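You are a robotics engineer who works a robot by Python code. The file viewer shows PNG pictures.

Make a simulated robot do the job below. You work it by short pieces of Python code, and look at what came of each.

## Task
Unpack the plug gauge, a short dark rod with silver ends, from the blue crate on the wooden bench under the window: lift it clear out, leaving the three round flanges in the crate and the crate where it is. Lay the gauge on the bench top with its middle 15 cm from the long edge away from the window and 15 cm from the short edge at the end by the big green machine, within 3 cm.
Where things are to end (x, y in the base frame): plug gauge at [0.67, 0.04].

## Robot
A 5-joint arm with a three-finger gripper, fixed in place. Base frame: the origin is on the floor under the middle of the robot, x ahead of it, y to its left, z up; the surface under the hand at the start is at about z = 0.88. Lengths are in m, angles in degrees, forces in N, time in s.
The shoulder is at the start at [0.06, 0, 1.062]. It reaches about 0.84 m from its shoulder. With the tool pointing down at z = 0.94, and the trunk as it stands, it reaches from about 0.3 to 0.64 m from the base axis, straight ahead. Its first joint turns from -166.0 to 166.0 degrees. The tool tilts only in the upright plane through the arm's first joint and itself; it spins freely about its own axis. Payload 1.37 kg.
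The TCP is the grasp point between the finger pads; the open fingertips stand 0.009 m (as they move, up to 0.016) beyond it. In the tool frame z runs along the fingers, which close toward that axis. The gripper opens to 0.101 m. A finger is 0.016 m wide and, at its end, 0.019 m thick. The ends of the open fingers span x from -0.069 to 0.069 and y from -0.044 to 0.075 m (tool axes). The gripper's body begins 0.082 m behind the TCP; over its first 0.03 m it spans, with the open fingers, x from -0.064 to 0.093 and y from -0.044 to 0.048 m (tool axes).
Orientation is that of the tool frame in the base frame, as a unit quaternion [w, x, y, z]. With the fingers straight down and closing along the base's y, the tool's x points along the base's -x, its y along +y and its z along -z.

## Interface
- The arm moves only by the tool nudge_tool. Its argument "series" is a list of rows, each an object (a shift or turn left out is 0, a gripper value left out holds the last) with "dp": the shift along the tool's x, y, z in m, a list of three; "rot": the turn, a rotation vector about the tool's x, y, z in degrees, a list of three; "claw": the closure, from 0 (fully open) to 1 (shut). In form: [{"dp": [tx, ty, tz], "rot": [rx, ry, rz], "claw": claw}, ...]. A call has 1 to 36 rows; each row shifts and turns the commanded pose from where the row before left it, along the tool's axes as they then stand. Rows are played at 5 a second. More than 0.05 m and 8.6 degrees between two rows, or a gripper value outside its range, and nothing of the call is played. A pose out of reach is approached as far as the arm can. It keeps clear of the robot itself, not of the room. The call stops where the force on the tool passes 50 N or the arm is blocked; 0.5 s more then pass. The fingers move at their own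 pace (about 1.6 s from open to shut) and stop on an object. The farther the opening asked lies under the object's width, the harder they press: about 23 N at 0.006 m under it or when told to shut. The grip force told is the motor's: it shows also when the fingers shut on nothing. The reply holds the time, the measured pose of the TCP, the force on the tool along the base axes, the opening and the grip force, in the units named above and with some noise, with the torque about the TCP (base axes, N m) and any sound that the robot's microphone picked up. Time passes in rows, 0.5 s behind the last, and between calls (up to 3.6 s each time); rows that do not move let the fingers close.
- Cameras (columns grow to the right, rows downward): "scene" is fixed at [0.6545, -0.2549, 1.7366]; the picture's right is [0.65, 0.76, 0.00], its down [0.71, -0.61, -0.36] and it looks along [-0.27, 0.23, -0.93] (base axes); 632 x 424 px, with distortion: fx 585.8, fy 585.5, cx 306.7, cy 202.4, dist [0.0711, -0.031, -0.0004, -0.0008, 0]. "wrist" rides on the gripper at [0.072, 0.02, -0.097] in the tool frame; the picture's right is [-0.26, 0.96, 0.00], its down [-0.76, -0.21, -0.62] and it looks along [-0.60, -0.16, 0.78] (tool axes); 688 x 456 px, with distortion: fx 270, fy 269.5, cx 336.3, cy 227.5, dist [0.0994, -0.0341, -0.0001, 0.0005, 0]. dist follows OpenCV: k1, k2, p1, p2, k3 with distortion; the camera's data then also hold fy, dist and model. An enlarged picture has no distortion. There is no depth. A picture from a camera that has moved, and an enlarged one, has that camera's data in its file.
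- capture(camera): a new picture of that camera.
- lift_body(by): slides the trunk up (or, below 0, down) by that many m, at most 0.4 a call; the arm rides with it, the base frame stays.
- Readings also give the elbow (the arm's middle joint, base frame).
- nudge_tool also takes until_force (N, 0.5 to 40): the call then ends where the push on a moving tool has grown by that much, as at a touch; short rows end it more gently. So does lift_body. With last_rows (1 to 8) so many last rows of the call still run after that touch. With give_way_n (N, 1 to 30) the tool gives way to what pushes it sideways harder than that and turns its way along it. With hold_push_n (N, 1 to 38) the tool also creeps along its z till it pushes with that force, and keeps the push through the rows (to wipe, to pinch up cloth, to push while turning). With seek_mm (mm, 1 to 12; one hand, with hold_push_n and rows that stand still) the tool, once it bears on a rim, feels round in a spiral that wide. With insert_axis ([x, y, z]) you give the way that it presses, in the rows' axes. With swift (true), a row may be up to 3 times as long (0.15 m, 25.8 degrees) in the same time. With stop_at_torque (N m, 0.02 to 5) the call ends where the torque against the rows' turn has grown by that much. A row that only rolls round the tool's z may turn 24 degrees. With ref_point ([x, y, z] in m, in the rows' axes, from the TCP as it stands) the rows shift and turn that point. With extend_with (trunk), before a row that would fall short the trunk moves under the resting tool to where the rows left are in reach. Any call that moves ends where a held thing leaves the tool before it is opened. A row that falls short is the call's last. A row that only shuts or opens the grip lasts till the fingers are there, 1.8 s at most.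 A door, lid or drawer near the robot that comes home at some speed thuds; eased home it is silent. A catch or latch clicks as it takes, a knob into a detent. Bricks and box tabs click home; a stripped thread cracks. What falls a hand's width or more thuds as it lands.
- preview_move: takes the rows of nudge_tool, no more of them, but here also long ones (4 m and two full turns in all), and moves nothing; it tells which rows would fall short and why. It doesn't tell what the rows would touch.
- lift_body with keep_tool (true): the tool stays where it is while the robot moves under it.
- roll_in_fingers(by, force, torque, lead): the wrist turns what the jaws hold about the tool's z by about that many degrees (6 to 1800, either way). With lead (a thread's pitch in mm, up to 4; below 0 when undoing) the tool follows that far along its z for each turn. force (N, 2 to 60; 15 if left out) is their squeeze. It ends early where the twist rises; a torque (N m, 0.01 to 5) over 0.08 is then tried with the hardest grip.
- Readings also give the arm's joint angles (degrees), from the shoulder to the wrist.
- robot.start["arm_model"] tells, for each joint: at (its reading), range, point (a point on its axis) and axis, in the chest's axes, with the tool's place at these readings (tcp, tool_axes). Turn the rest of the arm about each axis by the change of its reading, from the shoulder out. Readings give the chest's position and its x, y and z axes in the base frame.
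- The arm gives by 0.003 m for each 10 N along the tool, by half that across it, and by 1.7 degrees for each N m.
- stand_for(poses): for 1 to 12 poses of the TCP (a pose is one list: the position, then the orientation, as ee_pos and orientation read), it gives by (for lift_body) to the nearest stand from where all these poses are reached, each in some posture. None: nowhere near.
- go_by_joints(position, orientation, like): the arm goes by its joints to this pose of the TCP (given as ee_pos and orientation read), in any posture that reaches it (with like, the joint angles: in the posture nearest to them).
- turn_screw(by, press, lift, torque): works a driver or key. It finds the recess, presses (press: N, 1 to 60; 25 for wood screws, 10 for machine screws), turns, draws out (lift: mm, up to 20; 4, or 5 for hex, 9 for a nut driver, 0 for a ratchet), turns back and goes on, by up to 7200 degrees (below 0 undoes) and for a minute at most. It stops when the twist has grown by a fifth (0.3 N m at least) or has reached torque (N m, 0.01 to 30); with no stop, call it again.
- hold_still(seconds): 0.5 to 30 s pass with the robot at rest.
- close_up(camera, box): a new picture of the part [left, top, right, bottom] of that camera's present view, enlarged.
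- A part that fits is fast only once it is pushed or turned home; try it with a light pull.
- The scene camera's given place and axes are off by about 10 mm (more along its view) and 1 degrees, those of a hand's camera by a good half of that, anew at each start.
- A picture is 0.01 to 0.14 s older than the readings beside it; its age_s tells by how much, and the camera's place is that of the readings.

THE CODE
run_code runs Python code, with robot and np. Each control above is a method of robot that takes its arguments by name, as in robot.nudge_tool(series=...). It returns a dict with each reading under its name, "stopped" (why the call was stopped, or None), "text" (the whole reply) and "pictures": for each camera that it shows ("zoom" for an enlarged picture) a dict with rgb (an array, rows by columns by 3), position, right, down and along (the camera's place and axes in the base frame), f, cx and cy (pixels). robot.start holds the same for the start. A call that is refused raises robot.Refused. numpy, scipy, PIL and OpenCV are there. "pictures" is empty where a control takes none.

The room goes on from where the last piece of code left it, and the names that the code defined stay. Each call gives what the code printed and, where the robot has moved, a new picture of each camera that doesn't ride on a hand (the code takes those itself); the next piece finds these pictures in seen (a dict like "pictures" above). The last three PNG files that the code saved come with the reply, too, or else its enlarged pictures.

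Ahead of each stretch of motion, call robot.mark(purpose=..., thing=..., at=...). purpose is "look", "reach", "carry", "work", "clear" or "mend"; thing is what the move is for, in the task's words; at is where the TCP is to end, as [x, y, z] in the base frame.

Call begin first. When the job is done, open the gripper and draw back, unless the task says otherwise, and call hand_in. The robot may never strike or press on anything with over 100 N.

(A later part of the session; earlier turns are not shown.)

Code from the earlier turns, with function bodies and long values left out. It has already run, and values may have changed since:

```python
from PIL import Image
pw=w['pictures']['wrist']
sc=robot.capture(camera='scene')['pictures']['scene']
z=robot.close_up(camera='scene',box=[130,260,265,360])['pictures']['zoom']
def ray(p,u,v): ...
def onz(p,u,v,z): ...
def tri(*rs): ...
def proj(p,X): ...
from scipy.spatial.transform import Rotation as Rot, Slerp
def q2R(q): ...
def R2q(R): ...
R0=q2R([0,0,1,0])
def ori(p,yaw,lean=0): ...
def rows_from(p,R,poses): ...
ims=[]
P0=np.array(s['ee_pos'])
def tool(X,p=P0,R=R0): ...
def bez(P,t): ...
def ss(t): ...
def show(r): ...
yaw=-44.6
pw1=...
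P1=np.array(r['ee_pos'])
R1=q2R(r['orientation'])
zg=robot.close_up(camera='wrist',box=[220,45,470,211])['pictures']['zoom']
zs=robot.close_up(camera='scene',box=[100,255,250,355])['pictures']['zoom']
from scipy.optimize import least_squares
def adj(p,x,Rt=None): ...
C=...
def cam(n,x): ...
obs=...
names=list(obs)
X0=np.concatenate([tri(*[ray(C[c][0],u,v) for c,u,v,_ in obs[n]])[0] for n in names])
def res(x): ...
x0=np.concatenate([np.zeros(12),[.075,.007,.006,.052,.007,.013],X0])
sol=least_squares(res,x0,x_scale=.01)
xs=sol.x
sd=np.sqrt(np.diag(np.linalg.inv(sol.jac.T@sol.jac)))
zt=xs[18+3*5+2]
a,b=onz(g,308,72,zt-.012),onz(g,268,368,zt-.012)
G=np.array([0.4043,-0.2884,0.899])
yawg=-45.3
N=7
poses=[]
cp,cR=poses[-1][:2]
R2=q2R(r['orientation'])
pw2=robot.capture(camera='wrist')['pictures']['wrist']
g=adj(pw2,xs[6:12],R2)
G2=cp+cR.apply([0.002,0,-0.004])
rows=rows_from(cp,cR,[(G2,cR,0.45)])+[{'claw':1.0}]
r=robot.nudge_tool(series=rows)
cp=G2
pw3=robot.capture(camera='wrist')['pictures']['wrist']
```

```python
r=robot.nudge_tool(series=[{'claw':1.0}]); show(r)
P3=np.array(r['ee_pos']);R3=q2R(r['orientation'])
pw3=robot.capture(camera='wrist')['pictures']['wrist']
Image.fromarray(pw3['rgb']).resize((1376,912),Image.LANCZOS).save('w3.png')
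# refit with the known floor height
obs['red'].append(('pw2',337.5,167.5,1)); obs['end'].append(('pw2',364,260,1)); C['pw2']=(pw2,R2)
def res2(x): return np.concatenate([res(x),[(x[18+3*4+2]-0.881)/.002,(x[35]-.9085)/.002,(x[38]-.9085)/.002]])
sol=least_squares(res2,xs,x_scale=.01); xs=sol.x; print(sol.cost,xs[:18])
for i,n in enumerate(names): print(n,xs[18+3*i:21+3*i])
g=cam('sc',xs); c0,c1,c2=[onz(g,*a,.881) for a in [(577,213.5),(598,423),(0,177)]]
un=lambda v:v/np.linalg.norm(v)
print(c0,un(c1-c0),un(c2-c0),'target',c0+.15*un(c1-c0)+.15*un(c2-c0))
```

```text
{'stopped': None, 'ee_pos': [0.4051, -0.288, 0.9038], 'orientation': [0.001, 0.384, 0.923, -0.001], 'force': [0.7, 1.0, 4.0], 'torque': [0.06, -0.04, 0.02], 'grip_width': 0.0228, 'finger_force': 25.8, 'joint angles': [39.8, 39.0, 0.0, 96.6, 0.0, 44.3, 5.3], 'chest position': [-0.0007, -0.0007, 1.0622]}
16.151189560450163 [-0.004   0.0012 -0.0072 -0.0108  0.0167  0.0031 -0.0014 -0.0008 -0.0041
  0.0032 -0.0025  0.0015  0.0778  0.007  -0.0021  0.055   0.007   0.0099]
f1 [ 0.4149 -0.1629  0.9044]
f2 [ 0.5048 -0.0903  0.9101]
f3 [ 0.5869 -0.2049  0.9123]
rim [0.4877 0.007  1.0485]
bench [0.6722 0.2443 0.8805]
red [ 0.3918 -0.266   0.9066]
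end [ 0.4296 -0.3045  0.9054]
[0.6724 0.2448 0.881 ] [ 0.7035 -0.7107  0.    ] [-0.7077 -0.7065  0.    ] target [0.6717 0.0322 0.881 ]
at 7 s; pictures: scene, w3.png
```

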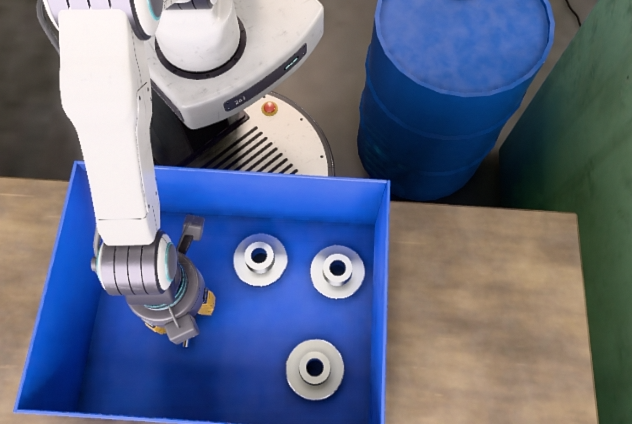

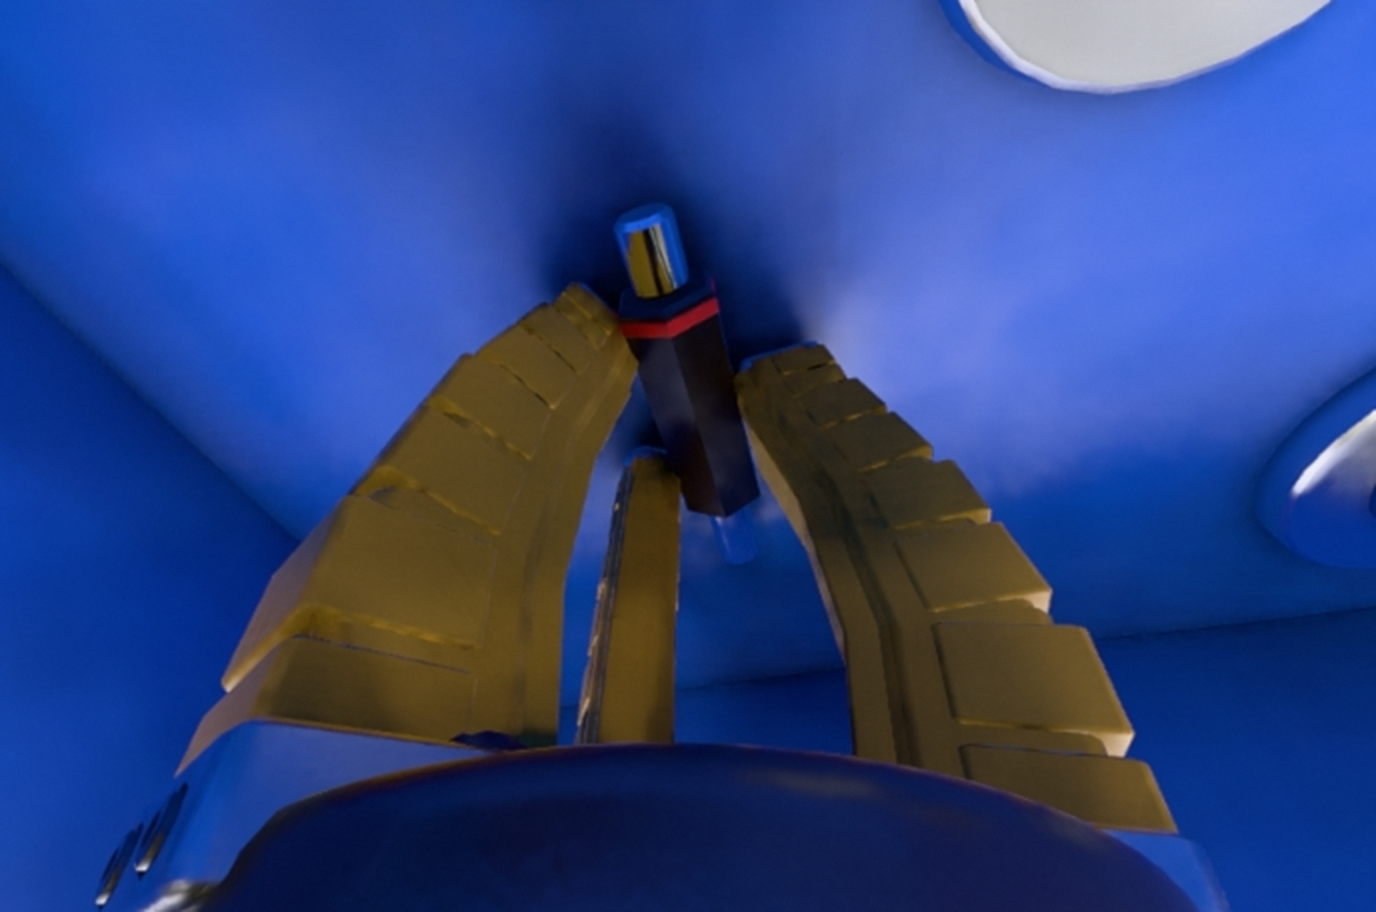

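```python
from scipy.interpolate import BSpline
cp=np.array([0.405,-0.2876,0.9025])
T=np.array([0.663,0.040,0.915]); LEAN=5.5; yawT=-86.3
ctrl=np.array([cp,[0.405,-0.2876,0.99],[0.42,-0.26,1.11],[0.50,-0.08,1.135],[0.59,0.025,1.11],[0.655,0.04,0.99],T])
kn=np.r_[[0]*3,np.linspace(0,1,len(ctrl)-2),[1]*3]; sp=BSpline(kn,ctrl,3)
pts=sp(np.linspace(0,1,1000)); L=np.r_[0,np.cumsum(np.linalg.norm(np.diff(pts,axis=0),axis=1))]
N=24; v=np.minimum(1,np.minimum(np.arange(1,N+1),np.arange(N,0,-1))/5); f=np.cumsum(v)/v.sum()
poses=[]
for t in f:
    p=np.array([np.interp(t*L[-1],L,pts[:,k]) for k in range(3)]); u=ss((t-.15)/.6)
    R=ori(p,yawg+(yawT-yawg)*u,LEAN*u); poses.append((p,R,None))
    wr=p-R.apply([0,0,.235]); print(p,'wall',round((p[:2]-[.4877,.007])@[.707,.707],3),'reach',round(np.linalg.norm(wr-[.06,0,1.062]),3))
rows=rows_from(cp,cR,poses); print(max(np.linalg.norm(r['dp']) for r in rows))
pv=robot.preview_move(series=rows)['text']; print(pv)
ok=all(p[2]>1.085 for p,_,_ in poses if abs((p[:2]-[.4877,.007])@[.707,.707])<.06); print(ok)
if 'every row' in pv and ok:
    robot.mark(purpose='carry',thing='plug gauge',at=[0.663,0.04,0.9])
    r=robot.nudge_tool(series=rows); show(r); cp,cR=poses[-1][:2]
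    P4=np.array(r['ee_pos']);R4=q2R(r['orientation'])
    pw4=robot.capture(camera='wrist')['pictures']['wrist']
    Image.fromarray(pw4['rgb']).resize((1376,912),Image.LANCZOS).save('w4.png')
```

```text
[ 0.405  -0.2876  0.9095] wall -0.267 reach 0.457
[ 0.4052 -0.2873  0.9236] wall -0.266 reach 0.459
[ 0.4057 -0.2864  0.9448] wall -0.265 reach 0.464
[ 0.407  -0.2838  0.9728] wall -0.263 reach 0.471
[ 0.4101 -0.2776  1.0073] wall -0.256 reach 0.482
[ 0.4154 -0.2668  1.0404] wall -0.245 reach 0.493
[ 0.4236 -0.2498  1.07  ] wall -0.227 reach 0.502
[ 0.4347 -0.2258  1.0932] wall -0.202 reach 0.509
[ 0.4479 -0.1972  1.1089] wall -0.173 reach 0.514
[ 0.4624 -0.1667  1.1187] wall -0.141 reach 0.517
[ 0.4779 -0.1356  1.1242] wall -0.108 reach 0.521
[ 0.4946 -0.1046  1.1265] wall -0.074 reach 0.526
[ 0.5129 -0.0745  1.1262] wall -0.04 reach 0.534
[ 0.5331 -0.0459  1.1226] wall -0.005 reach 0.543
[ 0.5551 -0.02    1.1135] wall 0.029 reach 0.554
[0.5779 0.0013 1.0973] wall 0.06 reach 0.564
[0.5997 0.0166 1.0744] wall 0.086 reach 0.573
[0.619  0.0268 1.0468] wall 0.107 reach 0.58
[0.6352 0.0334 1.0162] wall 0.123 reach 0.585
[0.6481 0.0373 0.9837] wall 0.135 reach 0.588
[0.6558 0.0391 0.9566] wall 0.142 reach 0.589
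[0.6601 0.0398 0.9359] wall 0.145 reach 0.589
[0.6622 0.04   0.922 ] wall 0.147 reach 0.589
[0.663 0.04  0.915] wall 0.147 reach 0.588
0.035230923945786675
every row is in reach
True
{'stopped': None, 'ee_pos': [0.6618, 0.04, 0.9148], 'orientation': [0.034, 0.68, 0.731, 0.035], 'force': [-0.3, -0.2, -1.2], 'torque': [-0.06, 0.01, -0.01], 'grip_width': 0.0217, 'finger_force': 25.9, 'joint angles': [-3.8, 63.0, 0.0, 42.3, 0.0, 69.2, 89.7], 'chest position': [-0.0003, 0.0008, 1.0624]}
at 13 s; pictures: scene, w4.png
```

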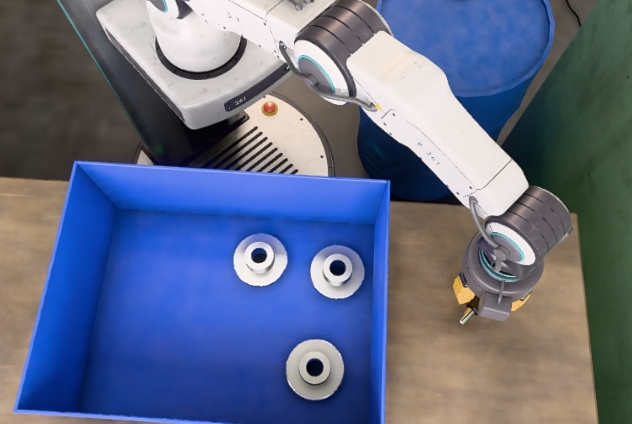

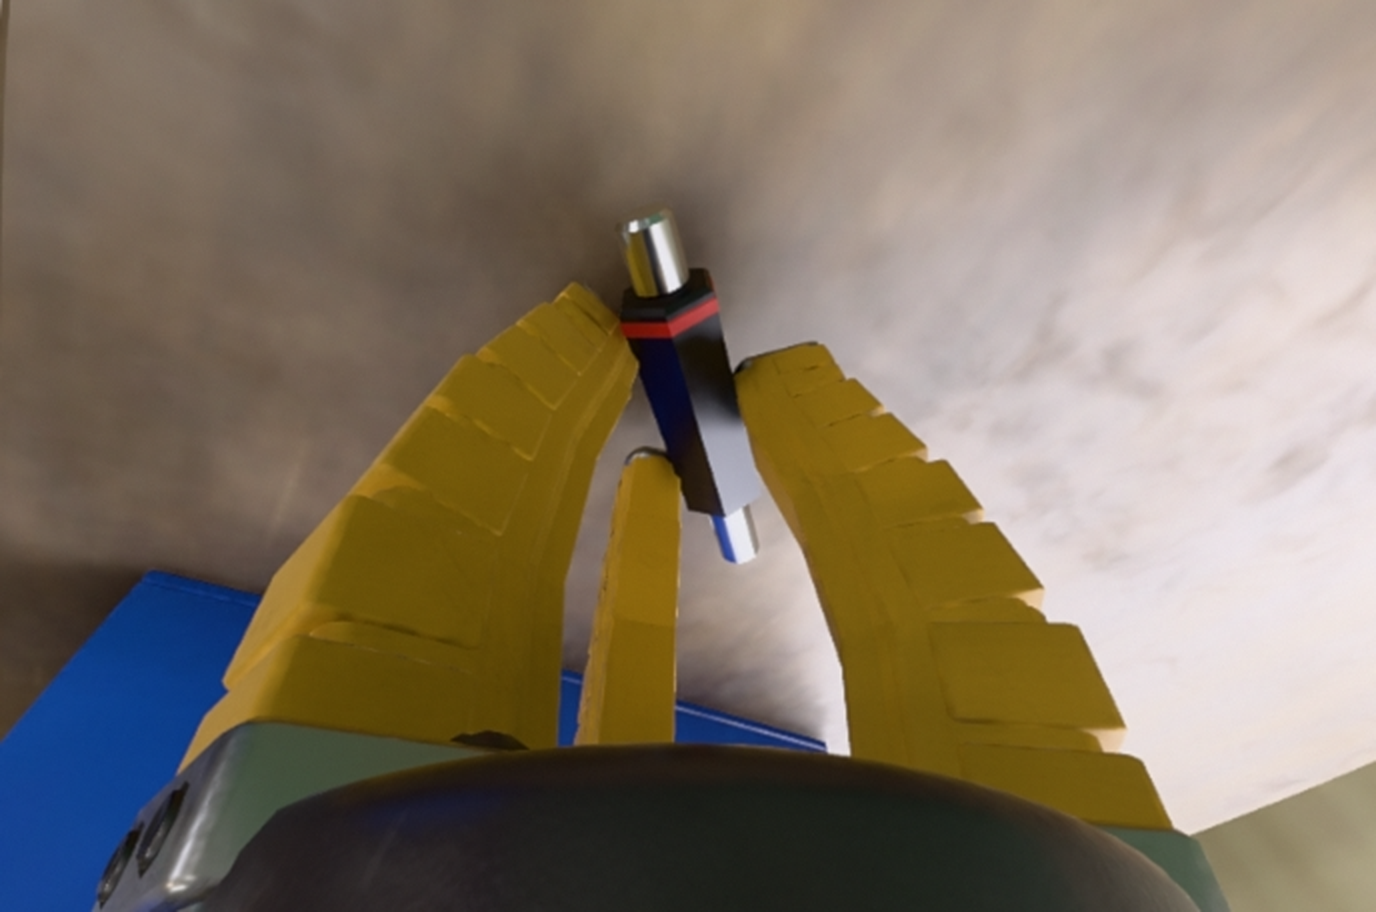

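```python
poses=[(np.array([0.6635,0.040,zz]),cR,None) for zz in (0.910,0.906,0.903,0.901,0.899,0.897,0.895,0.893)]
r=robot.nudge_tool(series=rows_from(cp,cR,poses),until_force=3); show(r)
pw5=robot.capture(camera='wrist')['pictures']['wrist']
Image.fromarray(pw5['rgb']).resize((1376,912),Image.LANCZOS).save('w5.png')
```

```text
{'stopped': "stopped in row 7: the force on the tool changed by as much as was asked; the commanded pose now lies on the row's line, as far along as the tool got", 'ee_pos': [0.6627, 0.0408, 0.8997], 'orientation': [0.034, 0.68, 0.731, 0.035], 'force': [-0.9, -0.2, -1.7], 'torque': [-0.03, -0.01, 0.01], 'grip_width': 0.0221, 'finger_force': 25.9, 'joint angles': [-3.8, 64.0, 0.0, 43.3, 0.0, 67.2, 89.8], 'chest position': [-0.0003, 0.0008, 1.0624]}
at 14 s; pictures: scene, w5.png
```

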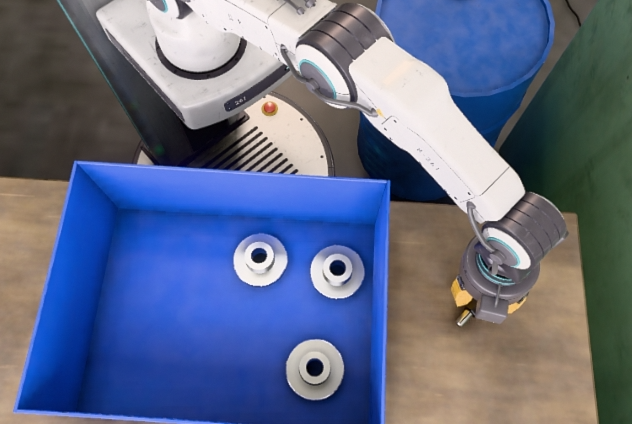

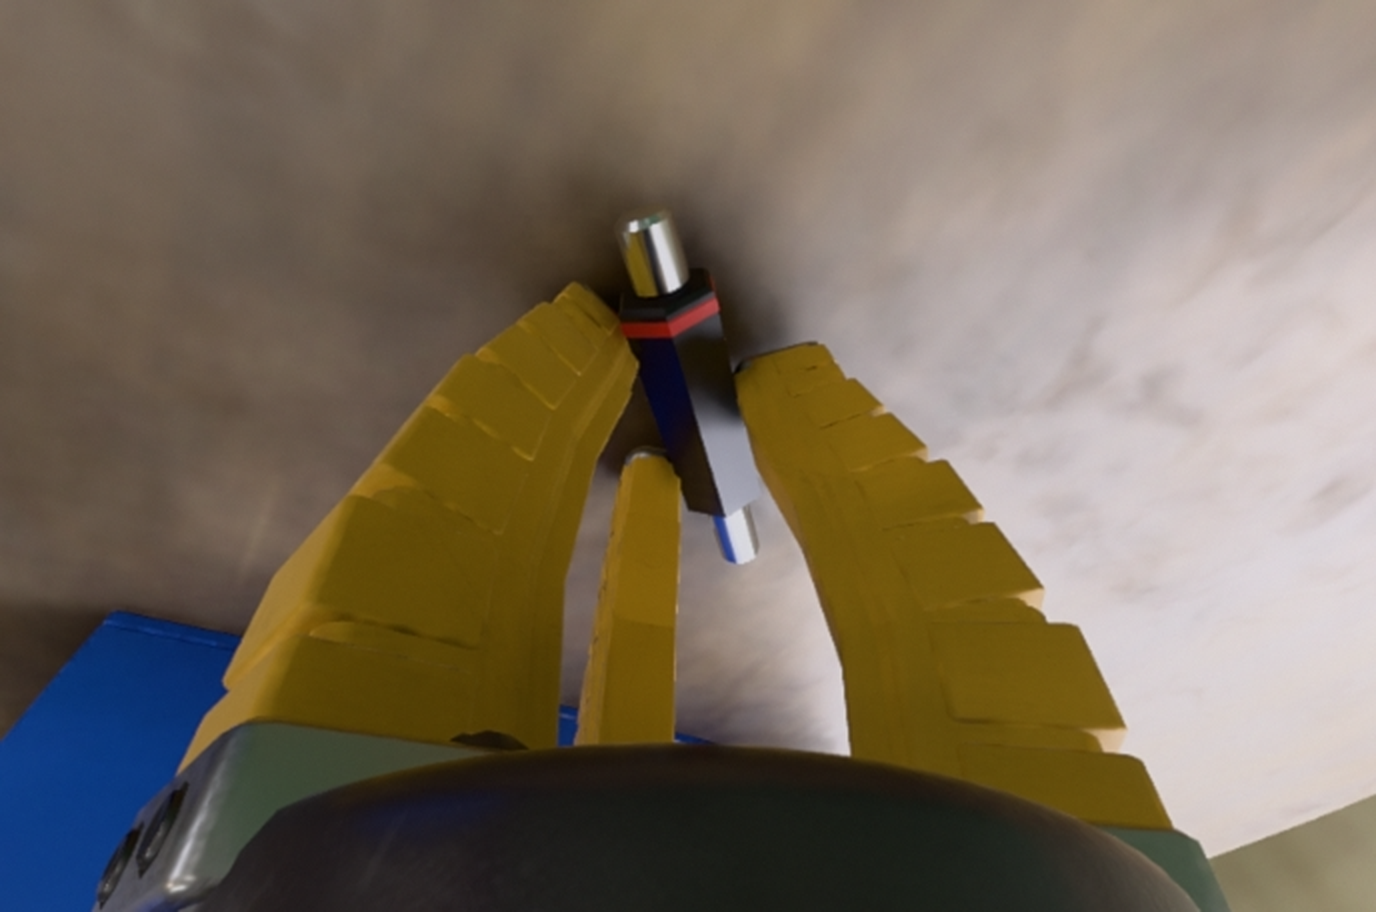

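```python
E=np.array([0.605,0.036,1.07])
robot.mark(purpose='clear',thing='plug gauge',at=E.tolist())
r=robot.nudge_tool(series=[{'claw':c} for c in (0.64,0.56,0.48,0.36)]); show(r); print(r['text'])
a=robot.capture(camera='wrist')['pictures']['wrist']; b=robot.capture(camera='wrist')['pictures']['wrist']
Image.fromarray(np.hstack([a['rgb'],b['rgb']])).save('w6.png')
```

```text
{'stopped': None, 'ee_pos': [0.6623, 0.0407, 0.9002], 'orientation': [0.032, 0.681, 0.731, 0.034], 'force': [-0.2, 0.5, 0.5], 'torque': [-0.01, -0.01, 0.03], 'grip_width': 0.0635, 'finger_force': 1.9, 'joint angles': [-3.8, 64.1, 0.0, 43.1, 0.0, 67.5, 89.7], 'chest position': [-0.0004, 0.0008, 1.0625]}
clock: 15.8
ee_pos: [0.6623, 0.0407, 0.9002]
orientation: [0.032, 0.681, 0.731, 0.034]
force: [-0.2, 0.5, 0.5]
mean force: [0.14, 0.1, -0.25]
torque: [-0.01, -0.01, 0.03]
grip_width: 0.0635
finger_force: 1.9
joint angles: [-3.8, 64.1, 0.0, 43.1, 0.0, 67.5, 89.7]
elbow: [0.3777, 0.022, 1.1778]
joints allow a turn about the tool's z of: [80.0, -260.0]
trunk travel left (down, up): [-0.461, 0.129]
chest position: [-0.0004, 0.0008, 1.0625]
chest axes: [[1.0, 0.0, -0.0006], [0.0, 1.0, -0.0008], [0.0006, 0.0008, 1.0]]
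at 16 s; pictures: scene, w6.png
```

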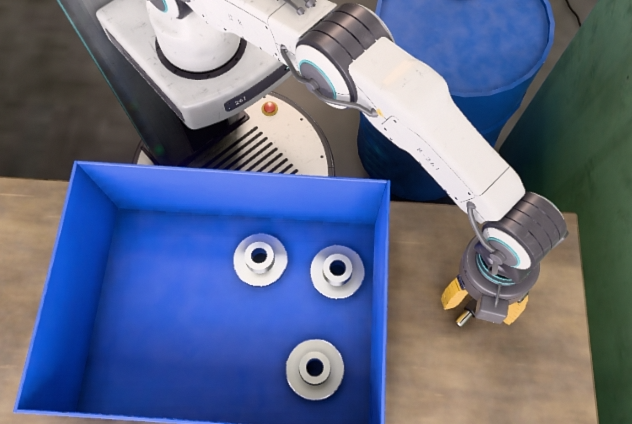

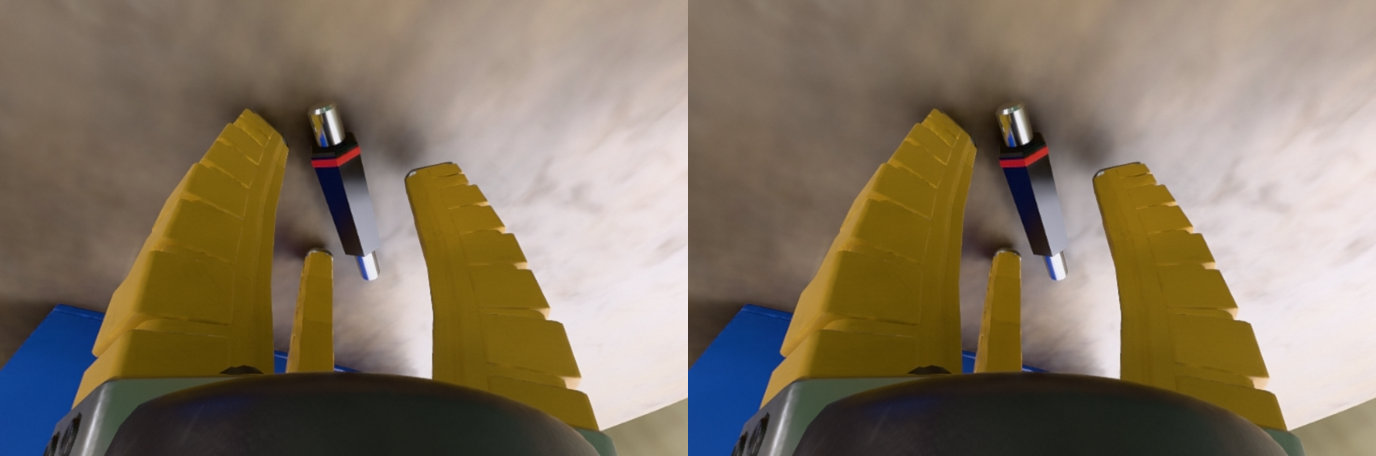

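```python
cp=np.array([0.6635,0.040,0.9]); E=np.array([0.615,0.06,1.06])
robot.mark(purpose='clear',thing='plug gauge',at=E.tolist())
N=9; poses=[]
for i in range(1,N+1):
    t=ss(i/N); p=bez([cp,[0.657,0.04,0.99],E],t); poses.append((p,ori(p,yawT+2*t*t,LEAN),0.36*(1-i/N)))
rows=rows_from(cp,cR,poses); pv=robot.preview_move(series=rows)['text']; print(pv)
if 'every row' in pv:
    r=robot.nudge_tool(series=rows); show(r); R7=q2R(r['orientation'])
    pw7=robot.capture(camera='wrist')['pictures']['wrist']; Image.fromarray(pw7['rgb']).resize((1376,912),Image.LANCZOS).save('w7.png')
    z7=robot.close_up(camera='scene',box=[410,255,545,345])['pictures']['zoom']; Image.fromarray(z7['rgb']).save('z7.png')
    print(2*proj(adj(pw7,xs[6:12],R7),[.67,.04,.892]),proj(adj(z7,xs[:6]),[.67,.04,.892]))
```

```text
every row is in reach
{'stopped': None, 'ee_pos': [0.6141, 0.0603, 1.0583], 'orientation': [0.033, 0.67, 0.74, 0.036], 'force': [0.4, -0.6, 0.3], 'torque': [-0.01, 0.02, 0.04], 'grip_width': 0.0988, 'finger_force': 0.0, 'joint angles': [-6.2, 46.5, 0.0, 46.2, 0.0, 81.6, 90.5], 'chest position': [-0.0005, 0.0008, 1.0624]}
[762.3655 252.2989] [343.4727 202.9554]
at 19 s; pictures: scene, w7.png, z7.png
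```

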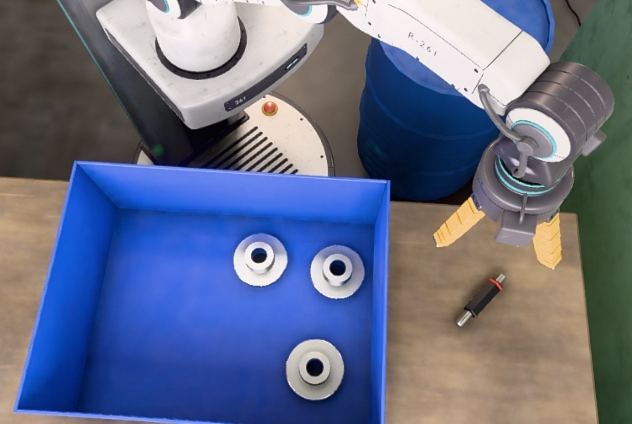

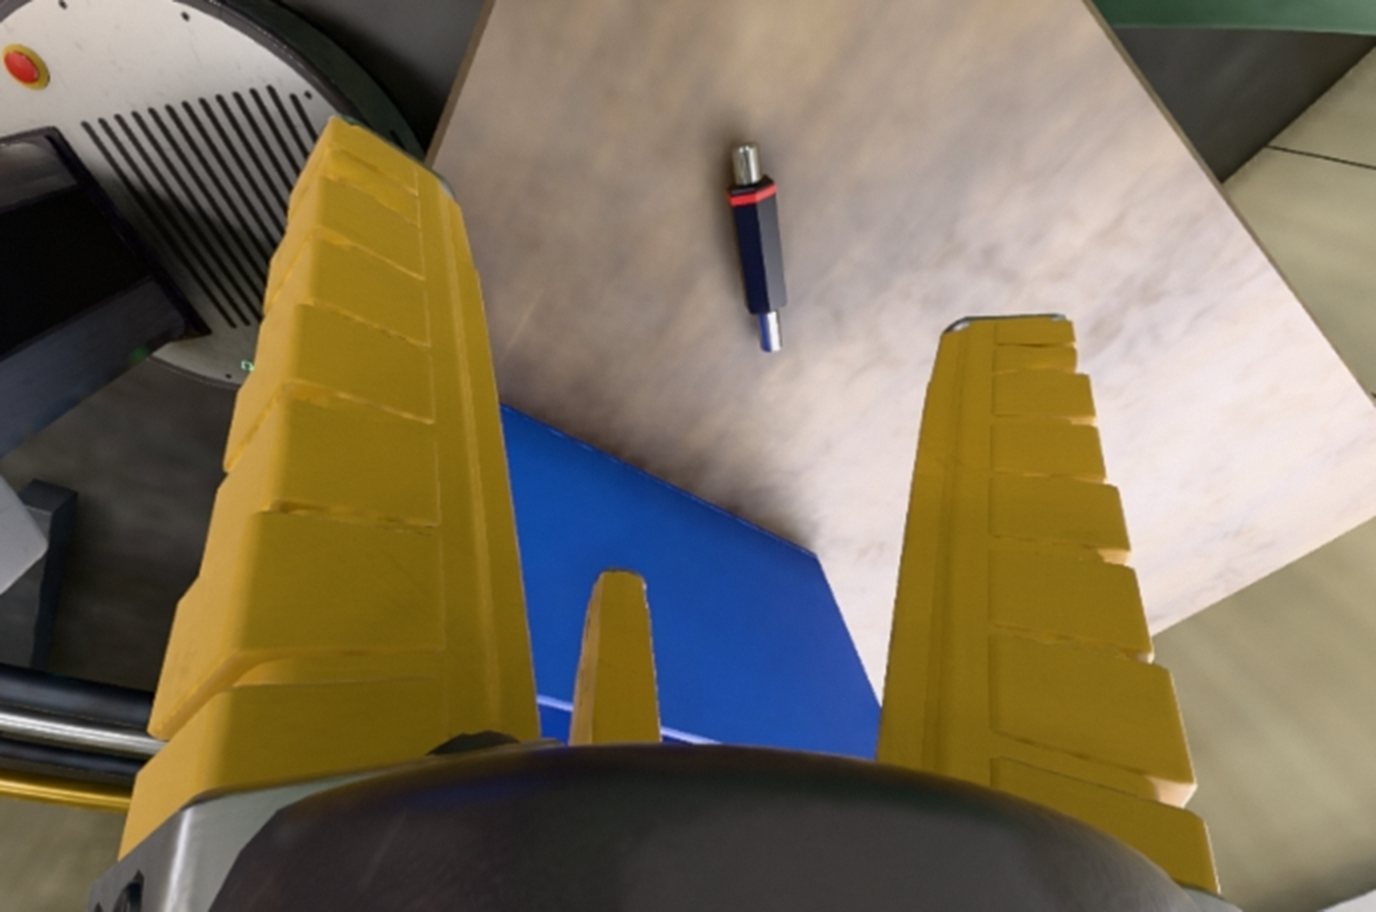

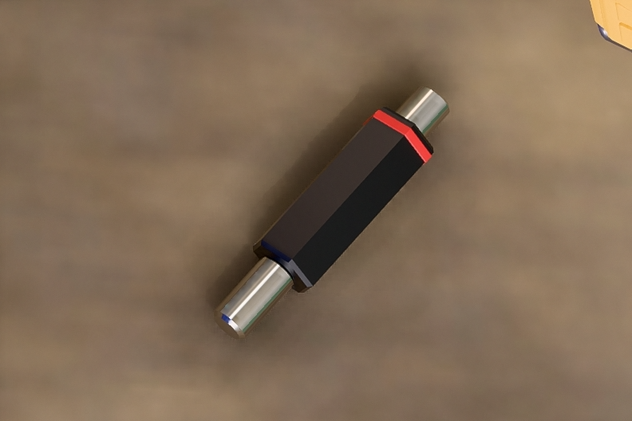

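```python
def dl(p,a,b): d=un((b-a)[:2]); e=(p-a)[:2]; return abs(d[0]*e[1]-d[1]*e[0])
g=adj(z7,xs[:6]); m=(onz(g,436,97,.892)+onz(g,231,324,.892))/2; print('scene',m,dl(m,c0,c2),dl(m,c0,c1))
g=adj(pw7,xs[6:12],R7); m=(onz(g,372.5,74,.892)+onz(g,385,173,.892))/2
print('wrist',m,dl(m,onz(g,247.5,0,.881),onz(g,216,82,.881)),dl(m,onz(g,542,0,.881),onz(g,685,198,.881)))
```

```text
scene [0.6695 0.0368 0.892 ] 0.14523129638409576 0.14832369118278899
wrist [0.668  0.0372 0.892 ] 0.14272146283634746 0.14687014409775345
at 19 s; pictures: none, as the robot has not moved
```

Request:
hand_in()

```text
Handed in.
```

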